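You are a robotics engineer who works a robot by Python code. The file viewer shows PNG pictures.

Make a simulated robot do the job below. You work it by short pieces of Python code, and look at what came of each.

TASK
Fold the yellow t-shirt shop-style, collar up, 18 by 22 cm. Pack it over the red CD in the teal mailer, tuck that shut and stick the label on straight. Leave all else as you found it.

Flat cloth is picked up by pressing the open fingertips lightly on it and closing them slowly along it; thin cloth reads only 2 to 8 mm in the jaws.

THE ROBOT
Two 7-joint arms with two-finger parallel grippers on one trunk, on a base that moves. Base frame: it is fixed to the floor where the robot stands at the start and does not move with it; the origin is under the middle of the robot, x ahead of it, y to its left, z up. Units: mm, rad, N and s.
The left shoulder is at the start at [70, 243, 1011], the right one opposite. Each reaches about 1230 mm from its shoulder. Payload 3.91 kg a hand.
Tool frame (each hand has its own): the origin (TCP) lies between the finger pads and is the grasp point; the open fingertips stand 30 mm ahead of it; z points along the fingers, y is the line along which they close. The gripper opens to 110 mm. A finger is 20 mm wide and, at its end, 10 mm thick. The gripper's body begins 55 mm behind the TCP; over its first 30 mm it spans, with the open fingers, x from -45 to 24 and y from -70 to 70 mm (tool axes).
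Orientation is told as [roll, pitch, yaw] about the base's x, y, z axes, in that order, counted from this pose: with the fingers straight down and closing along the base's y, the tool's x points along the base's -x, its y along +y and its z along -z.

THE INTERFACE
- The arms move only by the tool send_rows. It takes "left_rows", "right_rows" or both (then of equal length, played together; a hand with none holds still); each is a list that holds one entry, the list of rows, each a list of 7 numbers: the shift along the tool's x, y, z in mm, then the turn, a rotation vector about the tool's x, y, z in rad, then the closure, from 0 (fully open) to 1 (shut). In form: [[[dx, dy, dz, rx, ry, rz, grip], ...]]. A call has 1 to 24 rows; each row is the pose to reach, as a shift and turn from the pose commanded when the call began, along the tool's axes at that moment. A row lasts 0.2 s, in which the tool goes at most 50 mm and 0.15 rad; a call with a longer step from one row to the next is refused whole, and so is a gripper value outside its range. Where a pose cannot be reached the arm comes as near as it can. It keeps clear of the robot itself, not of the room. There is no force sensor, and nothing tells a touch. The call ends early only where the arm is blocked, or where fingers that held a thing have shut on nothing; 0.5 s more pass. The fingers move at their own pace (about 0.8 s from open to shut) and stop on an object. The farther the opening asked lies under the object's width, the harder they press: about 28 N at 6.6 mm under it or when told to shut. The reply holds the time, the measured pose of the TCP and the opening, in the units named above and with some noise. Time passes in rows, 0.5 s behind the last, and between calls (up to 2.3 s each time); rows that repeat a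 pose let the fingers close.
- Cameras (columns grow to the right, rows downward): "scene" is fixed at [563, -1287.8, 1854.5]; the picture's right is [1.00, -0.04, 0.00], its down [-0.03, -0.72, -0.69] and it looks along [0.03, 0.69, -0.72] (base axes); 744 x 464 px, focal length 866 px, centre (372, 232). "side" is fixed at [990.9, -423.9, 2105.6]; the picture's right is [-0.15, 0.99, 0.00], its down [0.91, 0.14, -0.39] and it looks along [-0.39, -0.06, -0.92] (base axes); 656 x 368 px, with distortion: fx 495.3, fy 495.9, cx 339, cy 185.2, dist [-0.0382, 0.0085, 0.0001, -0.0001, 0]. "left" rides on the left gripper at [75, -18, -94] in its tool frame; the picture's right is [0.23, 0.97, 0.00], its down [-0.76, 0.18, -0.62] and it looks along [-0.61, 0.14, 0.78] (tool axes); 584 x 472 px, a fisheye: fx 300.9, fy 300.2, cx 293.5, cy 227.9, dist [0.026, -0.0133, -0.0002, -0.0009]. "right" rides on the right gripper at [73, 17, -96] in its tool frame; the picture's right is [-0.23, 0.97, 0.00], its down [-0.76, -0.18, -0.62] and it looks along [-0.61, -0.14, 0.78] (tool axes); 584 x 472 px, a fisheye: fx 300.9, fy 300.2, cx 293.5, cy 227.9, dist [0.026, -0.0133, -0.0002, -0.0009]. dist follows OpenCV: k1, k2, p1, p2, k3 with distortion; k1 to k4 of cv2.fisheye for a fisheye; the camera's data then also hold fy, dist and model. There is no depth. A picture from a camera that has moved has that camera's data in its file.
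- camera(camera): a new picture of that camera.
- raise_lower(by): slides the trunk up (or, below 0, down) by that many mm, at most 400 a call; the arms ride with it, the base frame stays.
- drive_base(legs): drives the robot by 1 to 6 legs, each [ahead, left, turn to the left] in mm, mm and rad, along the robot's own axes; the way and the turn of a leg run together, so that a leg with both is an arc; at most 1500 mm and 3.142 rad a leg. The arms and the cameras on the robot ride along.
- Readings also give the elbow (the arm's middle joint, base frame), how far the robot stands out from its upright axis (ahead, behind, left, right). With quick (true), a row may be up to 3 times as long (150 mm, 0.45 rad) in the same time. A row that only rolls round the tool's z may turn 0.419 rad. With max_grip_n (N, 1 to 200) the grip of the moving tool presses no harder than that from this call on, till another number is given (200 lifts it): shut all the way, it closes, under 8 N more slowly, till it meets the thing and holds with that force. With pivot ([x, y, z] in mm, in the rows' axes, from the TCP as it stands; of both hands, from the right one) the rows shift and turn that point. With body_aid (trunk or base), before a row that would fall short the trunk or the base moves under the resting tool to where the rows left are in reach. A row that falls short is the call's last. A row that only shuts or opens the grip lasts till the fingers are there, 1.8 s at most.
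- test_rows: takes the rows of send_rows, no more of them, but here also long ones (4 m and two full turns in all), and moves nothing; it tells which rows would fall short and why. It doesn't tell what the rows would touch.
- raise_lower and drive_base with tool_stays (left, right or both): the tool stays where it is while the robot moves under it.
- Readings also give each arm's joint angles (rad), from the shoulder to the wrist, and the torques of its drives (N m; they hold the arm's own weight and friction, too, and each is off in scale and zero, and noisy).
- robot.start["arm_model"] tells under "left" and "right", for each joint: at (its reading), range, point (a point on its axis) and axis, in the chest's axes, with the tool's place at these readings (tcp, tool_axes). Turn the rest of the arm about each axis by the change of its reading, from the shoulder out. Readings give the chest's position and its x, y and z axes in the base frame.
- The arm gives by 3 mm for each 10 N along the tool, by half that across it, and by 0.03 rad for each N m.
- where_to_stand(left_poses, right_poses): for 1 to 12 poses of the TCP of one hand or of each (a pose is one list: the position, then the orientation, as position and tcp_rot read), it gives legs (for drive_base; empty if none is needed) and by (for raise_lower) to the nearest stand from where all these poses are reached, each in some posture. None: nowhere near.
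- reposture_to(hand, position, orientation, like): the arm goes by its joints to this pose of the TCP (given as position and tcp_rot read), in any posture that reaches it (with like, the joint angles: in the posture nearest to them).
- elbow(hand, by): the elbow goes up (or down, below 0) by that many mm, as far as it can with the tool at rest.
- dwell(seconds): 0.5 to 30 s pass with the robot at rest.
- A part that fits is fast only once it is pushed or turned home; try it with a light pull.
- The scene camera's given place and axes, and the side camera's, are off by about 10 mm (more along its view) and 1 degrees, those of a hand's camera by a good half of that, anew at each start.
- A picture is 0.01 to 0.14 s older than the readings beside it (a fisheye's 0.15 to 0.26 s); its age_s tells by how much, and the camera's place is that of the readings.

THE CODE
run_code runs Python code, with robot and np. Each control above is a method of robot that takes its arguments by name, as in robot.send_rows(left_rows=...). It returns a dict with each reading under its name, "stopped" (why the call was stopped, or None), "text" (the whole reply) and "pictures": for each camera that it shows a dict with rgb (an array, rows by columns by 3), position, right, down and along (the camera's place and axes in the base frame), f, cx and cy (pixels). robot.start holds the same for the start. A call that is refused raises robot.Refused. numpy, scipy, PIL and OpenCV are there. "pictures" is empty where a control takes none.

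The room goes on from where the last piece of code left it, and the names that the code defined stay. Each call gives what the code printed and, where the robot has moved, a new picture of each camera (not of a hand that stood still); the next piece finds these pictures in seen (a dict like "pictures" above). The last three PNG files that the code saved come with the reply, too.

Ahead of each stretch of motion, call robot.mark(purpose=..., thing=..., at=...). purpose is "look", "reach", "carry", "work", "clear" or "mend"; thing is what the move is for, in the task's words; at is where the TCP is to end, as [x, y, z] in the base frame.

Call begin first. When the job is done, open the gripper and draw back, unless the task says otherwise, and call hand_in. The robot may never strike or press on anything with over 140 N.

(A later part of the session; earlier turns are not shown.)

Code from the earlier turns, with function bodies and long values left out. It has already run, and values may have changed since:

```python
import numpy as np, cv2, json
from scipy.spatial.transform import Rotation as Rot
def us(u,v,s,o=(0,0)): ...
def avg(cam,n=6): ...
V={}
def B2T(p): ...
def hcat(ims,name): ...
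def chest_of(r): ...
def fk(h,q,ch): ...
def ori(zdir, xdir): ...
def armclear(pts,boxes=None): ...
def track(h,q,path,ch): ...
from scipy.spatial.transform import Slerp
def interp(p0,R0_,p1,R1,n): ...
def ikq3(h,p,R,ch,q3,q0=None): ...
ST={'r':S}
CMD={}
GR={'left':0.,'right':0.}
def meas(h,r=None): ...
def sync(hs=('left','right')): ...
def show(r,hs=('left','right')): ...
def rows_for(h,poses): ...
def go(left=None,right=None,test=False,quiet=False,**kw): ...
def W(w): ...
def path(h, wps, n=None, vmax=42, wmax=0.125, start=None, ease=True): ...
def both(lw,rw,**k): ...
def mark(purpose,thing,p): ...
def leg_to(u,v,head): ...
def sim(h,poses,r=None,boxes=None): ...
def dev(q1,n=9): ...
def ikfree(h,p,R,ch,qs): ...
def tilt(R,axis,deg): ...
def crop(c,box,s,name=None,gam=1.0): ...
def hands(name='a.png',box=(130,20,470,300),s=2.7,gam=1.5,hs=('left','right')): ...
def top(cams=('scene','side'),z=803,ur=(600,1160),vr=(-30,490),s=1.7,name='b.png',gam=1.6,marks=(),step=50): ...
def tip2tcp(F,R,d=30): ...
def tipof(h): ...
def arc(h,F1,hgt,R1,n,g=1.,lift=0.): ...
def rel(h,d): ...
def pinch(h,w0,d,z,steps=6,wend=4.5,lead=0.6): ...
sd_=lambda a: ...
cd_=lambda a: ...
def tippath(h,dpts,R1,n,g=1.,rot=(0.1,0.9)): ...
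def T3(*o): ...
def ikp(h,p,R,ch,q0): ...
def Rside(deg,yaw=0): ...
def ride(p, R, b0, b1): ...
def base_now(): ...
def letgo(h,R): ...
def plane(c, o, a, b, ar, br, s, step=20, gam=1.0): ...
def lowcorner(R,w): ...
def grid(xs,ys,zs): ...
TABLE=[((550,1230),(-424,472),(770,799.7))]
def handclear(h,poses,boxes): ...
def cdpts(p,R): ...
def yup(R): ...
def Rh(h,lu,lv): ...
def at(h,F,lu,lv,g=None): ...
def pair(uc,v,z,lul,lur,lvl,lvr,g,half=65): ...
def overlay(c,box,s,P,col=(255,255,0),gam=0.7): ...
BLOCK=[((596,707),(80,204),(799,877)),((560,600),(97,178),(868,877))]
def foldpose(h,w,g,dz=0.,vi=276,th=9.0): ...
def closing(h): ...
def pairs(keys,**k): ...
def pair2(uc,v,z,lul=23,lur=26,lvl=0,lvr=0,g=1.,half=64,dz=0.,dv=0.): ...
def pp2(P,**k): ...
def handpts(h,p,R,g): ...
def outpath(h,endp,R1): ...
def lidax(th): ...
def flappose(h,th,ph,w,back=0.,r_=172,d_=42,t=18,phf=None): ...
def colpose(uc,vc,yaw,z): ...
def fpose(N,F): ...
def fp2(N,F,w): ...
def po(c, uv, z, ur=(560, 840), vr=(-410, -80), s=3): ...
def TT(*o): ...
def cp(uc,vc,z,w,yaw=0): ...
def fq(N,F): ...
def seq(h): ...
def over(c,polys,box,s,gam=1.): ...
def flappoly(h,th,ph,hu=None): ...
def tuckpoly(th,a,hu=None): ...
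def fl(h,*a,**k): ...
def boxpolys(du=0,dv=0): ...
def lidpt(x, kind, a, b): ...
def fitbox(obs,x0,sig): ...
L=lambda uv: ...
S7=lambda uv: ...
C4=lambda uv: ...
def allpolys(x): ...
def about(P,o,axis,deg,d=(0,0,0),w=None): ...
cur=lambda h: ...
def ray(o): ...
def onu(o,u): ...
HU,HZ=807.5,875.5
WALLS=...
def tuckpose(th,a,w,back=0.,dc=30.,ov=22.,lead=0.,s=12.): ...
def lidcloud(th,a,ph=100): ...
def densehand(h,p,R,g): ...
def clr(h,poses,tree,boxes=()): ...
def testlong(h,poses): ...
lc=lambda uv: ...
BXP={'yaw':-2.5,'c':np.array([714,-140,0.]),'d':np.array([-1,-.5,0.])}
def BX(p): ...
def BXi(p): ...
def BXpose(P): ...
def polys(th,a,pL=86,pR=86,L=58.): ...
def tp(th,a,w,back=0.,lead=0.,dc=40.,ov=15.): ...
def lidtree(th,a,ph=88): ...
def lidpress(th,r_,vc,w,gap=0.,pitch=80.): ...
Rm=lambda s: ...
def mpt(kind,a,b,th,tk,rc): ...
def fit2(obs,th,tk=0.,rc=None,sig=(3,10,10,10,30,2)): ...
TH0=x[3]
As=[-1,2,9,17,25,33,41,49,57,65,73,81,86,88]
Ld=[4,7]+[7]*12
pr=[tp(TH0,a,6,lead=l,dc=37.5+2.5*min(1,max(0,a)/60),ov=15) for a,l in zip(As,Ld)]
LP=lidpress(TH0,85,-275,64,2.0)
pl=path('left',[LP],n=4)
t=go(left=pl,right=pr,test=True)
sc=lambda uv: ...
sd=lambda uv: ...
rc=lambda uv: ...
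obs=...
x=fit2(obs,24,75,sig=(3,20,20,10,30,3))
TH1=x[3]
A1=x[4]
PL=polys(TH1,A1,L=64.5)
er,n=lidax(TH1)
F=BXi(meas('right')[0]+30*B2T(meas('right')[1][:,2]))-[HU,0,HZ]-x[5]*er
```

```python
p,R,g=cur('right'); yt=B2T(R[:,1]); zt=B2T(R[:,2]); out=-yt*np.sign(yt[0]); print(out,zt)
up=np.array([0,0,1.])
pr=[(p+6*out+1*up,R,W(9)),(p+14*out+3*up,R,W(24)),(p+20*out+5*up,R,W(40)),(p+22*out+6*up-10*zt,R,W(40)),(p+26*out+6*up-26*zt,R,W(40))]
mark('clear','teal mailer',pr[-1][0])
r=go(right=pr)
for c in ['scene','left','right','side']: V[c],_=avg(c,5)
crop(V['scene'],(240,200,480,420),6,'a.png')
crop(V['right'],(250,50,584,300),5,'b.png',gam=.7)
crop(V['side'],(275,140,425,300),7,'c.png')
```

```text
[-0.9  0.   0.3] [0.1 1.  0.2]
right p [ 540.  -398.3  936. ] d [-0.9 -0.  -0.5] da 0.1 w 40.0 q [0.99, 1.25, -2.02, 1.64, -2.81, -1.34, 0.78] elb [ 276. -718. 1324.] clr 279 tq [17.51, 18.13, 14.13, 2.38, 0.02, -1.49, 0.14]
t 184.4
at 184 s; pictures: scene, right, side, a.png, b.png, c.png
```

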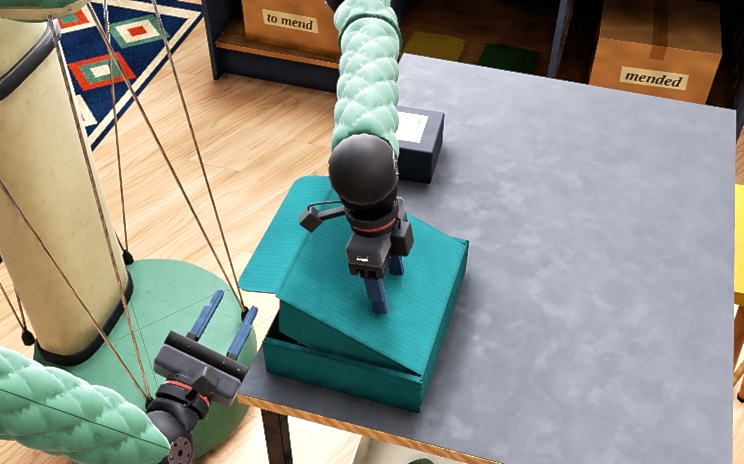

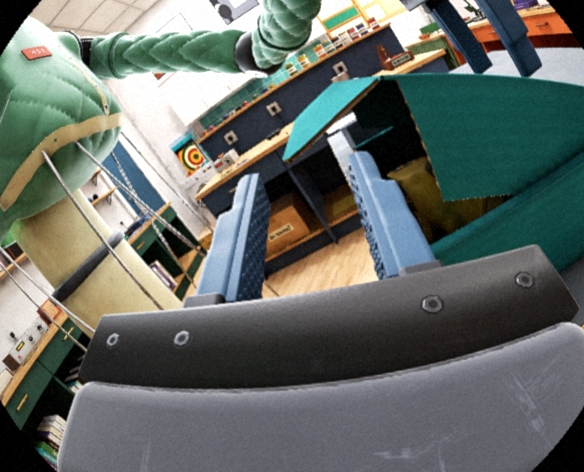

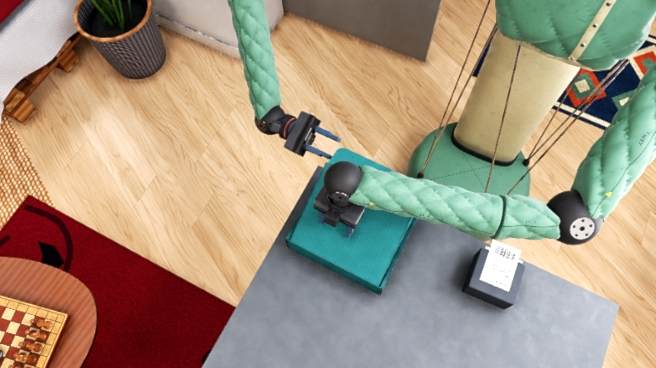

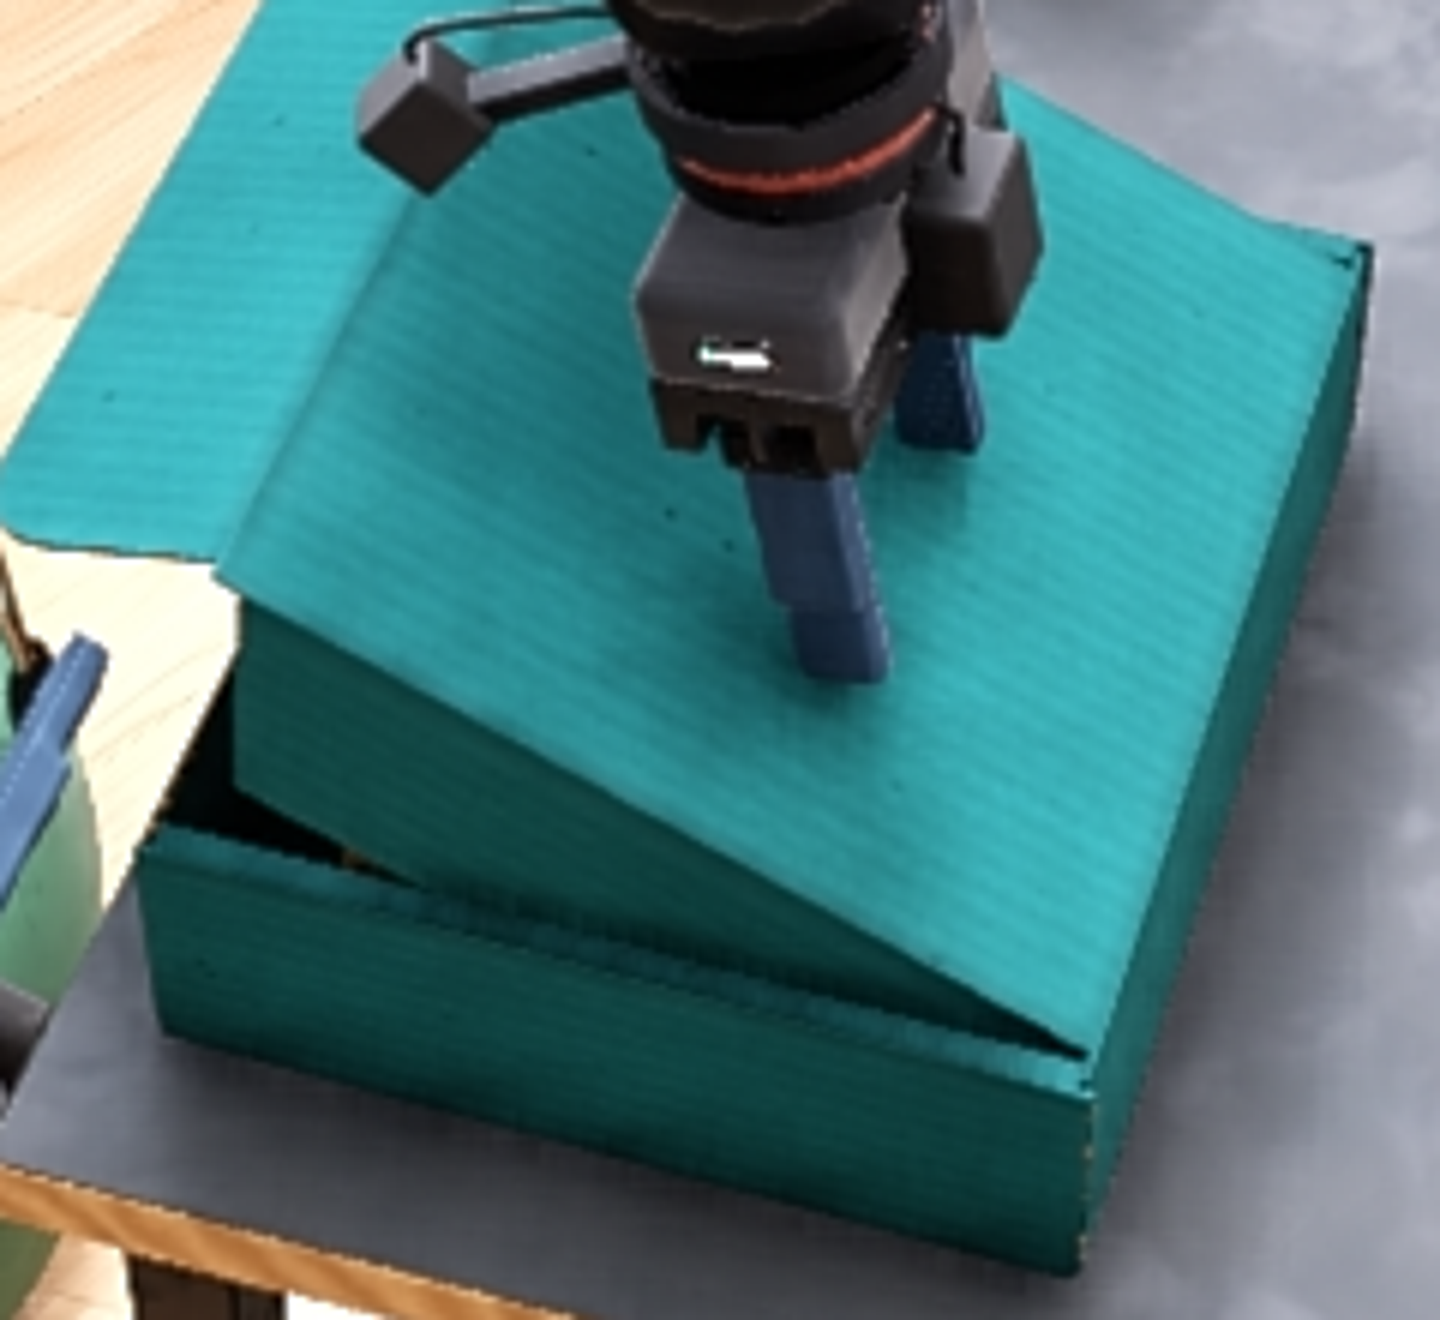

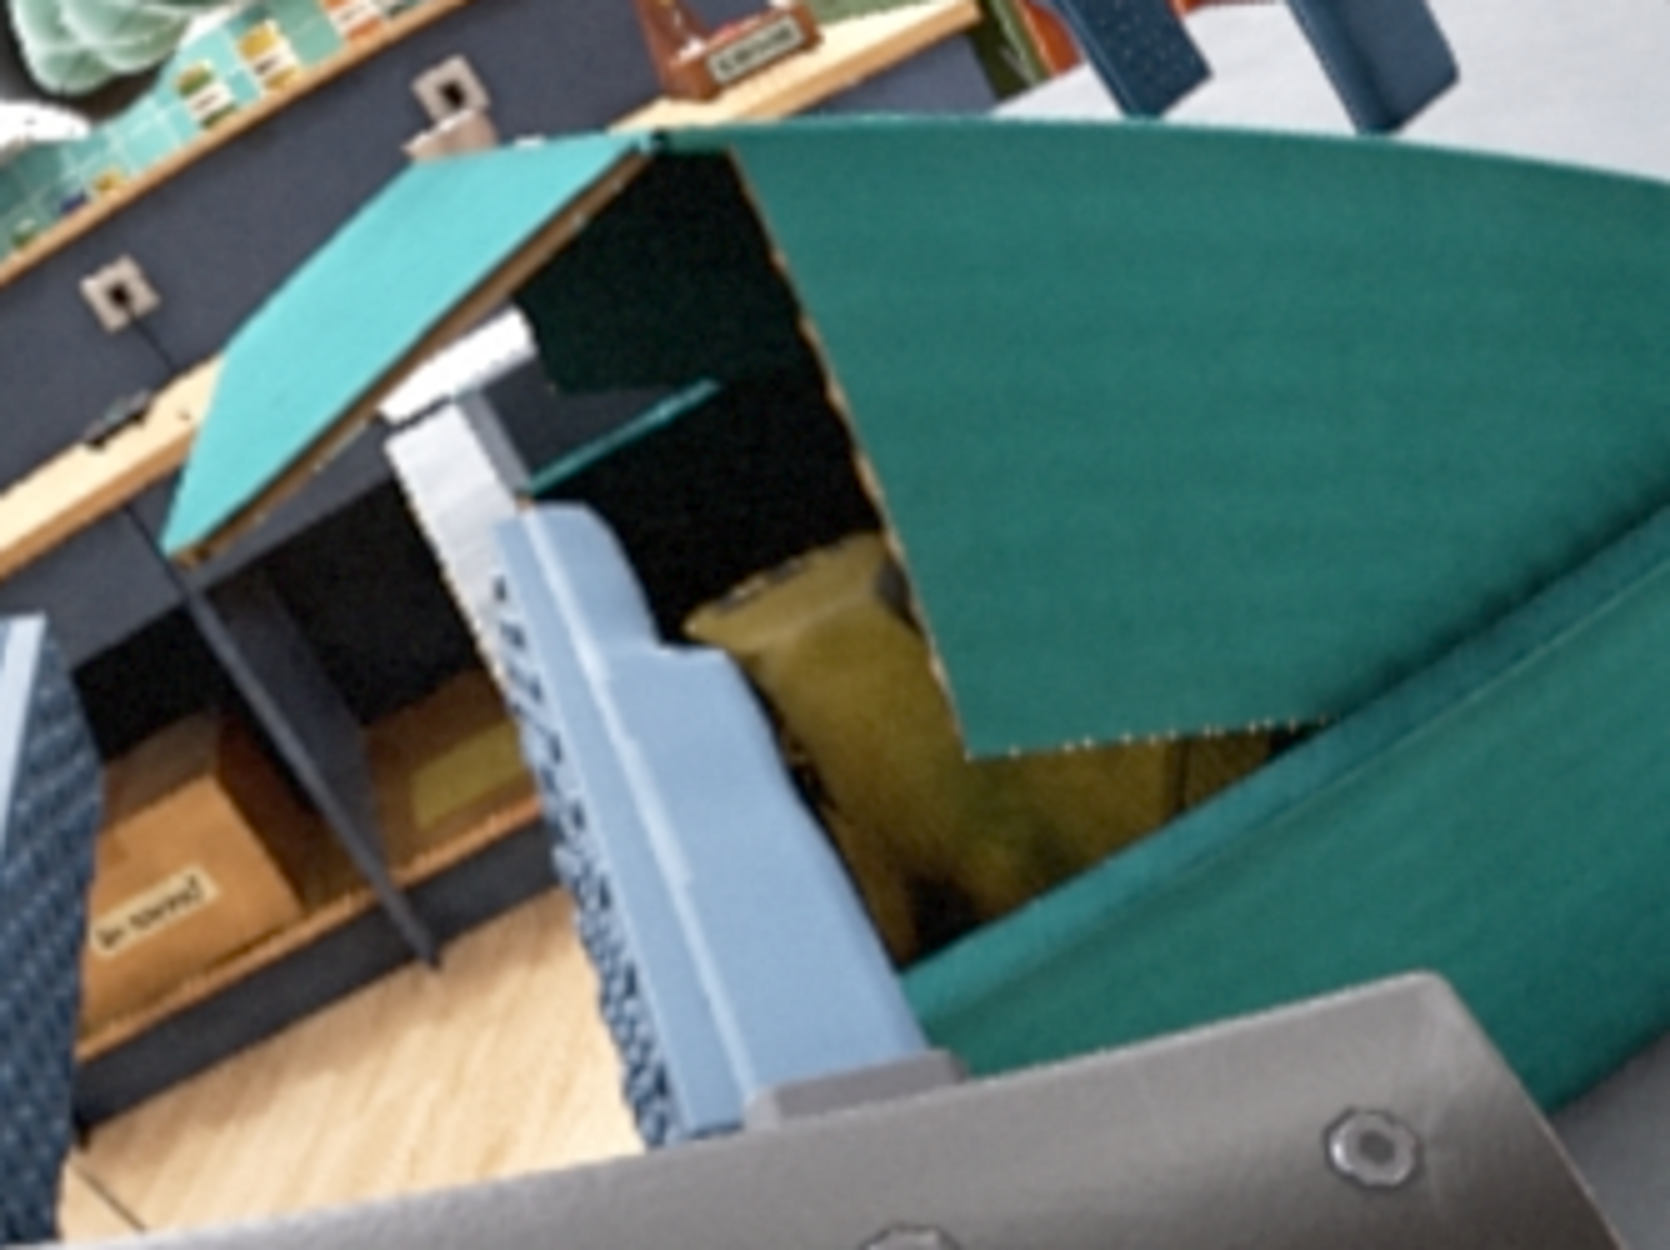

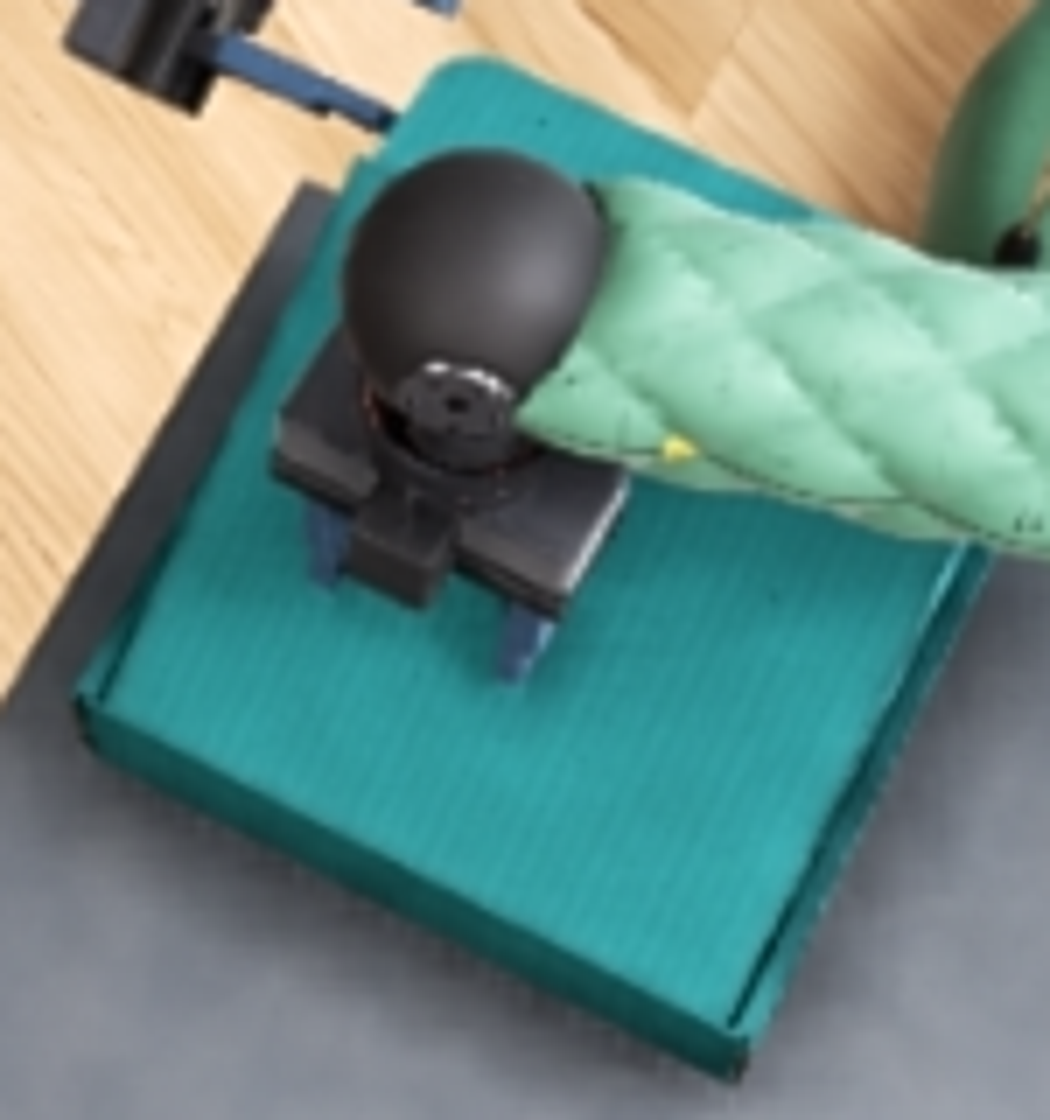

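```python
obs=[(sc((136,858)),'box',(580,-385,876),0),(sc((163,1035)),'box',(580,-385,800),0),(sc((1078,1277)),'box',(809,-385,800),0),(sc((1372,245)),'box',(809,-106,874),0),(sc((1095,1100)),'box',(809,-385,875),0),
(sc((214,578)),'lid',-371,0),(sc((236,785)),'right',198,64),(sd((97,752)),'box',(809,-385,800),0),(sd((75,695)),'box',(809,-385,875),0),(sd((738,1083)),'box',(809,-106,800),0),(sd((360,157)),'lid',-371,0),
(rc((520,497)),'box',(580,-106,876),0),(rc((655,145)),'lid',-371,0),(rc((968,757)),'right',198,64),(rc((552,390)),'left',198,64),(rc((170,562)),'tuck',-356,62.5),(sc((108,395)),'tuck',-320,46)]
x=fit2(obs,23,30,sig=(3,20,20,10,30,3)); TH1=x[3]; A1=x[4]; RC=x[5]
PL=polys(TH1,A1,L=64.5)
over('right',PL,(250,50,584,300),4,gam=.7).save('a.png')
hcat([over('side',PL,(270,130,430,300),5.5),over('scene',PL,(230,140,500,420),3.4)],'b.png')
def tipcorners(P,side):
    p,R,g=P; w=110*(1-g)
    L=np.array([(x_,side*(w/2+y_),z_) for x_ in (-9.5,9.5) for y_,z_ in ((0,30),(4.5,30),(8,27),(9.5,22))])
    return BXi(p+B2T(L@R.T))
er,n=lidax(TH1); Pm=(meas('left')[0],meas('left')[1],GR['left'])
for s in (-1,1):
    C=tipcorners(Pm,s)-[HU,0,HZ]; i=np.argmax(C@n); print(s,'gap %.1f r %.1f v %.1f'%(-(C@n)[i]-1.5,(C@er)[i],C[i,1]))
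print(chest_of(ST['r'])[0] if isinstance(chest_of(ST['r']),tuple) else chest_of(ST['r']))
print(B2T(fk('left',ST['r']['left_joint angles'],chest_of(ST['r']))[2]).round())
```

```text
yaw,du,dv,th,tk,rc [ -0.9   0.3   2.8  23.   35.3 226. ] [ 0.5 -1.8  0.4  0.7  0.1  0.8 -0.3 -0.5 -0.3 -0.7 -0.5 -0.2 -1.   0.6 -0.7  0.3 -0.6  0.7 -0.   0.1  0.2 -0.2 -0.8 -1.2 -0.6 -0.5  0.1  0.9 -0.2  0.7  0.1
 -0.8  1.1  0.6]
-1 gap 0.6 r 94.4 v -313.9
1 gap 0.9 r 93.3 v -245.4
[  56.8    0.6 1448.4]
[[ 114.  177. 1450.]
 [ 114.  264. 1450.]
 [ 237.  256. 1345.]
 [ 530.  203. 1109.]
 [ 598.   54. 1102.]
 [ 685. -272. 1141.]
 [ 695. -273. 1087.]]
at 184 s; pictures: a.png, b.png
```

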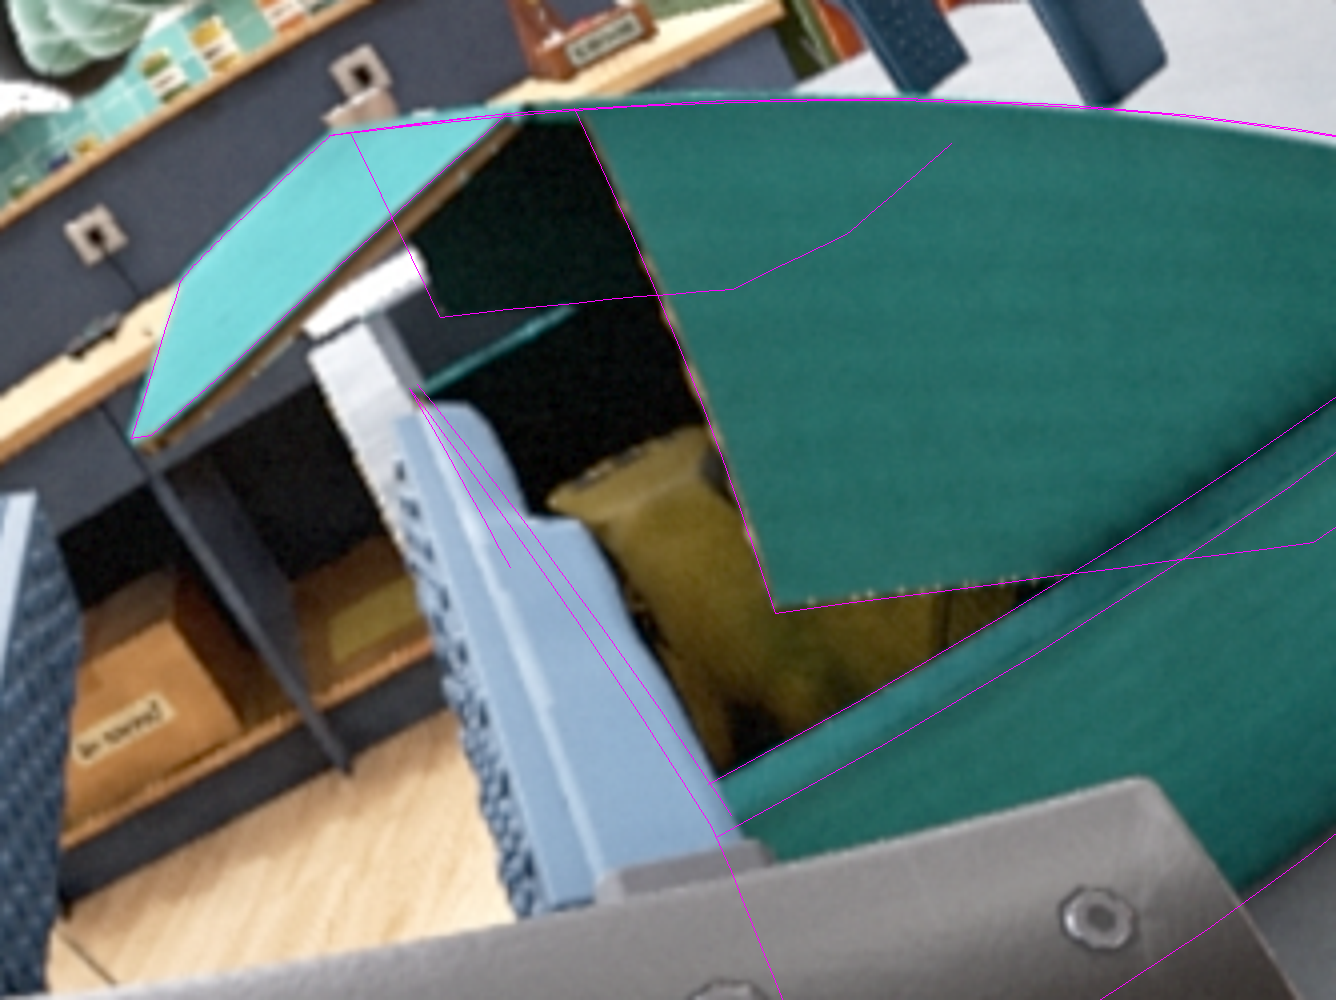

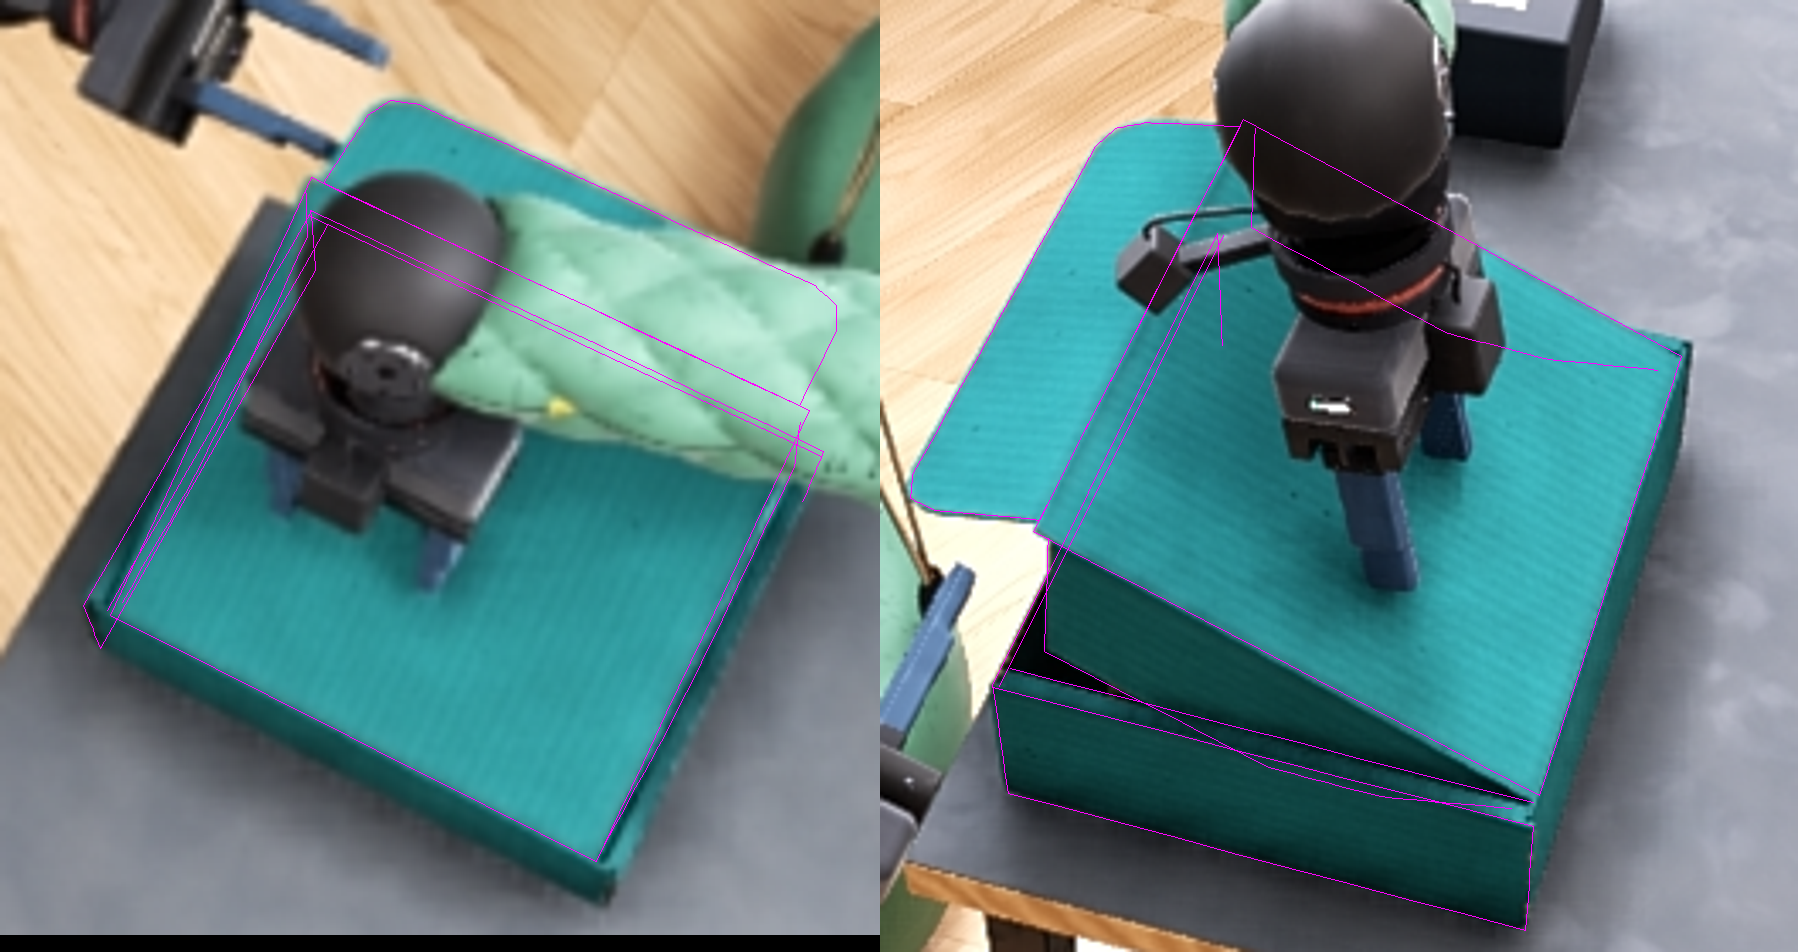

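```python
def Ac(w): return np.array([9.5,-w/2,30.])
A0=CMD['left'][0]+B2T(CMD['left'][1]@Ac(64.4)); print('A',A0,BXi(A0))
def Rleft(slope,lean=33):
    y=np.array([cd_(slope),0,-sd_(slope)]); z0=np.array([-sd_(slope),0,-cd_(slope)]); z=z0*cd_(lean)+np.array([0,-1.,0])*sd_(lean)
    return tilt(ori(z,np.cross(y,z)),[0,0,1],BXP['yaw'])
def Lpose(R,w,A=None): return ((A0 if A is None else A)-B2T(R@Ac(w)),R,W(w))
def leftinfo(P,th):
    er,n=lidax(th); o=[]
    for s in (-1,1):
        C=tipcorners(P,s); Q=C-[HU,0,HZ]; i=np.argmax(Q@n); o.append('gap%.1f r%.0f'%(-(Q@n)[i]-1.5,(Q@er)[i]))
    i=np.argmin(C[:,0]); o.append('B u%.1f z%.0f v%.0f'%(C[i,0],C[i,2],C[i,1])); return o
R0=CMD['left'][1]; R1=Rleft(19); sl=Slerp([0,1],Rot.from_matrix([R0,R1])); print(np.degrees((Rot.from_matrix(R1)*Rot.from_matrix(R0).inv()).magnitude()))
ss=np.r_[.04,np.linspace(.12,.97,12)]
pl=[Lpose(sl(s).as_matrix(),64.4+(103-64.4)*np.clip((s-.1)/.75,0,1)) for s in ss]+[Lpose(Rleft(a),103) for a in (22,27.5)]
for P in pl: print(P[0].round(),leftinfo(P,TH1))
FP=np.array([(x_*k,y_,z_) for x_ in (-1,1) for k,y_,z_ in ((9.5,0,30),(9.5,7.5,30),(10,9.3,26),(10,9.8,8),(11,14.8,8),(11,15,-10))])
def pushpose(th,a,d=54.,gap=0.,vc=-318.,inc=20.,w=0.):
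    er,n=lidax(th); e=cd_(a)*er+sd_(a)*n; m=-sd_(a)*er+cd_(a)*n
    beta=19-31*np.clip((a-35)/75,0,1.1); b=np.array([cd_(beta),0,-sd_(beta)])
    z=cd_(inc)*np.array([0,1.,0])+sd_(inc)*m
    Rz=Rot.from_rotvec(np.cross([0,1.,0],z)/sd_(inc)*np.radians(inc)); x=Rz.apply([sd_(beta),0,cd_(beta)]); R=ori(z,x)
    sy=np.sign(B2T(R[:,1])@b); Q=B2T((FP*[1,sy,1]+[0,sy*w/2,0])@R.T); i=np.argmax(Q@m)
    C=np.array([HU,vc,HZ])+RC*er+d*e-(1.5+gap)*m
    p=C-Q[i]; p[1]=vc-(30*B2T(R[:,2]))[1]
    return BXpose((p,R,W(w)))
P0=pushpose(TH1,A1,gap=2.5); p,R,g=cur('right'); slr=Slerp([0,1],Rot.from_matrix([R,P0[1]]))
pr=path('right',[(p+[-2,0,38],slr(.4).as_matrix(),W(14)),(P0[0]+[-1,-8,9],slr(.9).as_matrix(),W(0)),P0],n=len(pl))
print([P[0].round().tolist() for P in pr]); print(clr('right',pr,lidtree(TH1,A1)))
print(clr('left',pl,lidtree(TH1,A1),TABLE))
sim('left',pl,boxes=BLOCK+WALLS+TABLE)
print(go(left=pl,right=pr,test=True))
key=[pr[4],pr[9],P0]+[pushpose(TH1,a) for a in (50,65,80,95,112)]+[pushpose(t,112,50) for t in (19,14)]
print(testlong('right',key)); print(testlong('left',[pl[4],pl[8],pl[12],pl[-1],Lpose(Rleft(31),103),Lpose(Rleft(31),103,A0-[0,0,40])]))
```

```text
A [ 719.  -306.1  913.7] [ 721.4 -308.7  913.7]
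89.3050464707288
[ 726. -274.  944.] ['gap0.0 r95', 'gap0.6 r89', 'B u725.3 z920 v-235']
[ 730. -273.  943.] ['gap0.0 r95', 'gap0.9 r81', 'B u733.6 z909 v-245']
[ 734. -271.  941.] ['gap-0.0 r96', 'gap1.2 r72', 'B u741.9 z906 v-243']
[ 739. -270.  939.] ['gap-0.0 r96', 'gap1.7 r63', 'B u750.8 z903 v-242']
[ 743. -270.  938.] ['gap-0.0 r97', 'gap2.2 r53', 'B u760.1 z900 v-243']
[ 749. -270.  936.] ['gap-0.1 r97', 'gap2.7 r43', 'B u769.5 z896 v-246']
[ 754. -271.  934.] ['gap-0.1 r97', 'gap3.3 r33', 'B u779.0 z893 v-249']
[ 759. -274.  932.] ['gap-0.1 r98', 'gap3.9 r23', 'B u788.3 z890 v-255']
[ 764. -276.  930.] ['gap-0.1 r98', 'gap4.6 r14', 'B u797.2 z886 v-262']
[ 769. -280.  928.] ['gap-0.2 r98', 'gap5.3 r5', 'B u805.5 z884 v-270']
[ 773. -285.  927.] ['gap-0.2 r99', 'gap6.0 r-3', 'B u812.9 z881 v-280']
[ 776. -290.  926.] ['gap-0.2 r99', 'gap6.6 r-7', 'B u817.2 z880 v-292']
[ 777. -296.  926.] ['gap-0.2 r99', 'gap7.0 r-8', 'B u818.6 z880 v-304']
[ 778. -299.  923.] ['gap-0.0 r99', 'gap1.8 r-9', 'B u816.9 z875 v-309']
[ 779. -299.  917.] ['gap0.1 r94', 'gap-8.4 r-13', 'B u812.7 z866 v-309']
[[541.0, -398.0, 941.0], [540.0, -398.0, 950.0], [540.0, -398.0, 958.0], [540.0, -398.0, 965.0], [539.0, -398.0, 971.0], [539.0, -398.0, 974.0], [538.0, -396.0, 977.0], [538.0, -391.0, 979.0], [537.0, -384.0, 981.0], [537.0, -375.0, 983.0], [536.0, -365.0, 985.0], [536.0, -356.0, 985.0], [536.0, -349.0, 986.0], [536.0, -343.0, 981.0], [537.0, -341.0, 977.0]]
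[(13, 999), (11, 999), (10, 999), (9, 999), (10, 999), (11, 999), (11, 999), (8, 999), (8, 999), (9, 999), (10, 999), (11, 999), (11, 999), (5, 999), (0, 999)]
[(0, 112), (0, 108), (0, 105), (0, 101), (0, 97), (0, 94), (0, 90), (0, 86), (0, 83), (0, 80), (0, 78), (0, 76), (0, 76), (0, 71), (0, 61)]
sim left clr 136 err 0 [0.88, -0.08, -1.17, 0.97, 1.49, -1.32, -0.63] [ 538.  187. 1121.]
right hand would fall short: row 10, 11, 12, 13, 14, 15 (row 10: joint 3, 5 at its end (1 is at the shoulder); short by 9.0 mm and 0.035 rad; another posture of the arm reaches the last pose; with body_aid the robot looks for a place from which the rows are in reach)
[0.18, 0.37, 0.54, 0.53, 0.54, 0.57, 0.61, 0.68, 0.67, 0.66]
right hand would fall short: row 2, 3 (row 2: joint 3, 5 at its end (1 is at the shoulder); short by 4.0 mm and 0.035 rad; another posture of the arm reaches the last pose; with body_aid the robot looks for a place from which the rows are in reach)
[0.55, 1.03, 1.51, 1.56, 1.56, 1.56]
every row is in reach
at 184 s; pictures: scene, side
```

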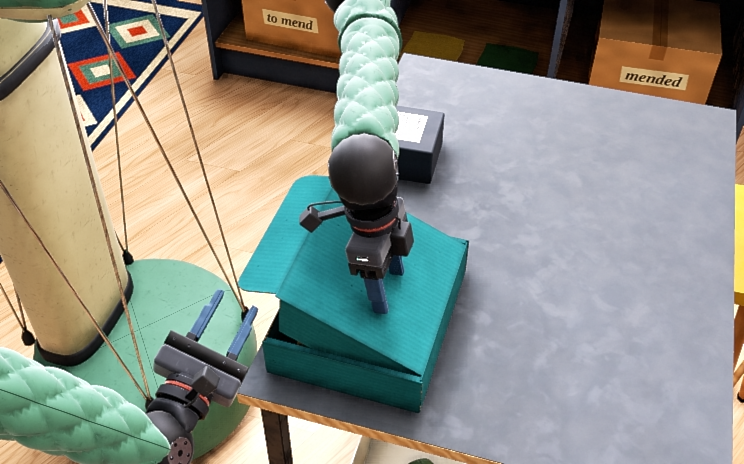

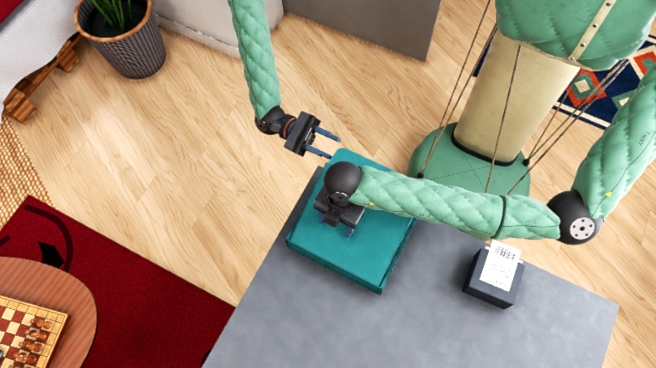

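```python
def pushpose(th,a,d=54.,gap=0.,vc=-318.,yaw=24.,w=0.):
    er,n=lidax(th); e=cd_(a)*er+sd_(a)*n; m=-sd_(a)*er+cd_(a)*n
    k=np.clip((a-35)/75,0,1.1); beta=19-31*k; dl=9*max(0,1-1.3*k)
    z=np.array([sd_(yaw)*cd_(dl),cd_(yaw)*cd_(dl),-sd_(dl)]); side=np.array([cd_(yaw),-sd_(yaw),0]); upv=np.cross(side,z)
    b=cd_(beta)*side-sd_(beta)*upv; R=ori(z,sd_(beta)*side+cd_(beta)*upv)
    sy=np.sign(B2T(R[:,1])@b); Q=B2T((FP*[1,sy,1]+[0,sy*w/2,0])@R.T); i=np.argmax(Q@m)
    C=np.array([HU,vc,HZ])+RC*er+d*e-(1.5+gap)*m
    p=C-Q[i]; p[1]=vc-Q[1,1]; pushpose.i=i; pushpose.low=(p+B2T((np.vstack([FP,FP*[1,-1,1]]))@R.T))[:,2].min()
    return BXpose((p,R,W(w)))
def bump(R,deg):
    a=Rot.from_rotvec([np.radians(deg),0,0]).as_matrix(); b=Rot.from_rotvec([-np.radians(deg),0,0]).as_matrix()
    return R@a if (R@a)[2,1]>(R@b)[2,1] else R@b
pl=[Lpose(bump(sl(s).as_matrix(),2.5*(1-s)),64.4+(103-64.4)*np.clip((s-.1)/.75,0,1)) for s in ss]+[Lpose(Rleft(a),103) for a in (22,27.5)]
print([leftinfo(P,TH1)[:2] for P in pl[:5]])
P0=pushpose(TH1,A1,gap=2.5); p,R,g=cur('right'); slr=Slerp([0,1],Rot.from_matrix([R,P0[1]]))
pr=path('right',[(p+[-8,-1,40],slr(.5).as_matrix(),W(14)),(P0[0]+[-4,-8,9],slr(.9).as_matrix(),W(0)),P0],n=len(pl))
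print([P[0].round().tolist() for P in pr]); print(clr('right',pr,lidtree(TH1,A1)))
print(go(left=pl,right=pr,test=True))
key=[pr[4],pr[9],P0]
for th,a,d in [(TH1,a,54) for a in (35,50,65,80,95,110)]+[(t,110,51) for t in (19,16,14.5)]:
    P=pushpose(th,a,d); key.append(P); er,n=lidax(th); tip=np.array([HU,0,HZ])+RC*er+64.5*(cd_(a)*er+sd_(a)*n)
    print(th.round(1) if hasattr(th,'round') else th,a,P[0].round(),pushpose.i,'low %.1f'%pushpose.low,'tip u%.1f z%.1f'%(tip[0],tip[2]),clr('right',[(BXi(P[0]),tilt(P[1],[0,0,1],-BXP['yaw']),P[2])],lidcloud(th,a,86),WALLS+TABLE))
print(testlong('right',key))
```

```text
[['gap-0.1 r94', 'gap2.8 r91'], ['gap-0.1 r95', 'gap3.0 r83'], ['gap-0.1 r96', 'gap3.3 r74'], ['gap-0.1 r96', 'gap3.6 r64'], ['gap-0.2 r97', 'gap4.0 r54']]
[[540.0, -399.0, 941.0], [539.0, -399.0, 949.0], [538.0, -399.0, 956.0], [537.0, -399.0, 963.0], [536.0, -399.0, 968.0], [535.0, -399.0, 973.0], [533.0, -399.0, 976.0], [532.0, -398.0, 977.0], [530.0, -391.0, 979.0], [528.0, -380.0, 980.0], [526.0, -367.0, 981.0], [525.0, -354.0, 981.0], [524.0, -344.0, 981.0], [526.0, -338.0, 976.0], [528.0, -336.0, 972.0]]
[(14, 999), (13, 999), (12, 999), (11, 999), (11, 999), (13, 999), (15, 999), (15, 999), (11, 999), (9, 999), (10, 999), (11, 999), (12, 999), (5, 999), (1, 999)]
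every row is in reach
23.0 35 [ 529. -336.  970.] 2 low 953.9 tip u536.4 z950.2 [(-1, 74)]
23.0 50 [ 532. -336.  955.] 2 low 940.4 tip u542.0 z934.3 [(-1, 62)]
23.0 65 [ 538. -336.  942.] 2 low 928.3 tip u551.5 z920.5 [(0, 52)]
23.0 80 [ 547. -337.  930.] 2 low 918.8 tip u564.4 z909.5 [(0, 43)]
23.0 95 [ 558. -337.  922.] 2 low 909.3 tip u579.6 z902.3 [(0, 34)]
23.0 110 [ 571. -337.  918.] 2 low 903.8 tip u596.1 z899.2 [(0, 27)]
19 110 [ 570. -337.  906.] 2 low 892.0 tip u595.0 z884.6 [(0, 18)]
16 110 [ 569. -337.  895.] 2 low 880.8 tip u594.8 z873.4 [(0, 7)]
14.5 110 [ 568. -337.  889.] 2 low 875.1 tip u594.9 z867.9 [(0, 2)]
[0.16, 0.33, 0.49, 0.49, 0.48, 0.5, 0.54, 0.61, 0.7, 0.7, 0.7, 0.7]
every row is in reach
at 184 s; pictures: scene, side
```

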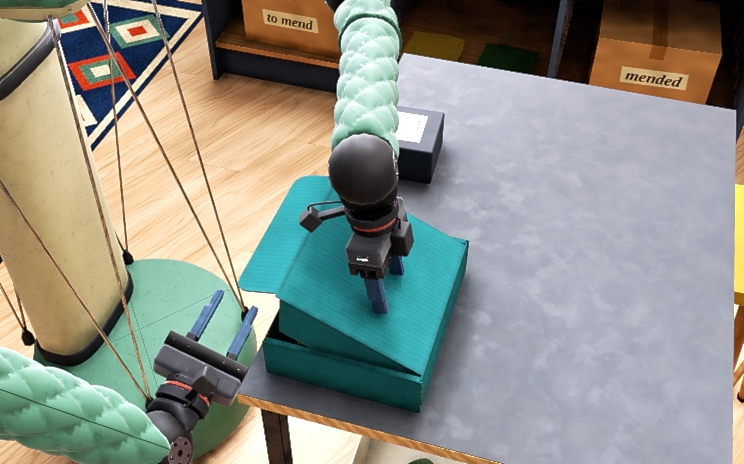

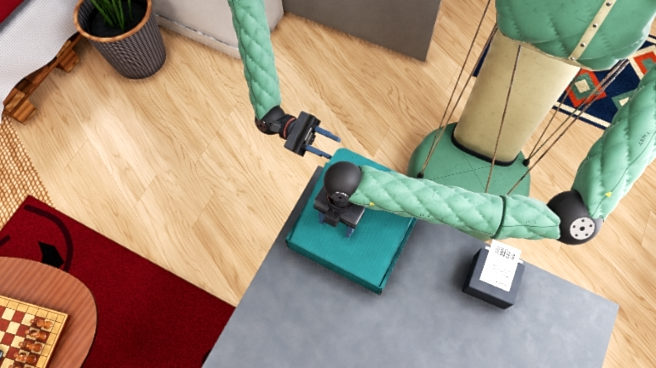

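```python
P0=pushpose(TH1,A1,gap=4.5)
pr=path('right',[(p+[-8,-1,41],slr(.5).as_matrix(),W(14)),(P0[0]+[-4,-8,8],slr(.9).as_matrix(),W(0)),P0],n=len(pl)-1)
mark('reach','teal mailer',P0[0])
r=go(left=pl[:-1],right=pr)
for c in ['scene','left','right','side']: V[c],_=avg(c,5)
PL=polys(TH1,A1,L=64.5)+[BX(np.array([(809,-385,876),(809,-106,876)],float))]
hcat([over('right',PL,(200,0,584,300),2.5,gam=.7),over('left',PL,(100,0,500,300),2.3,gam=.8)],'a.png')
hcat([over('side',PL,(270,130,430,300),5.5),over('scene',PL,(230,140,500,420),3.4)],'b.png')
print(leftinfo((meas('left')[0],meas('left')[1],W(r['left_gripper_width'])),TH1))
```

```text
left p [ 778.3 -299.1  922.5] d [ 0.1 -0.5 -0. ] da 22.3 w 101.4 q [0.9, -0.04, -1.22, 1.08, 1.44, -1.24, -0.59] elb [ 541.  215. 1122.] clr -51 tq [39.38, -7.14, 15.07, 7.18, 0.53, 0.18, 0.18]
right p [ 526.3 -336.1  974. ] d [-1.4  0.  -0.4] da 22.2 w 0.0 q [1.0, 1.42, -1.97, 2.02, -2.62, -0.66, 0.6] elb [ 203. -745. 1377.] clr 323 tq [12.54, 17.33, 14.62, 4.92, -0.16, -1.72, 0.39]
t 188.0
['gap-8.1 r93', 'gap13.4 r-6', 'B u817.9 z901 v-342']
at 188 s; pictures: scene, right, left, side, a.png, b.png
```

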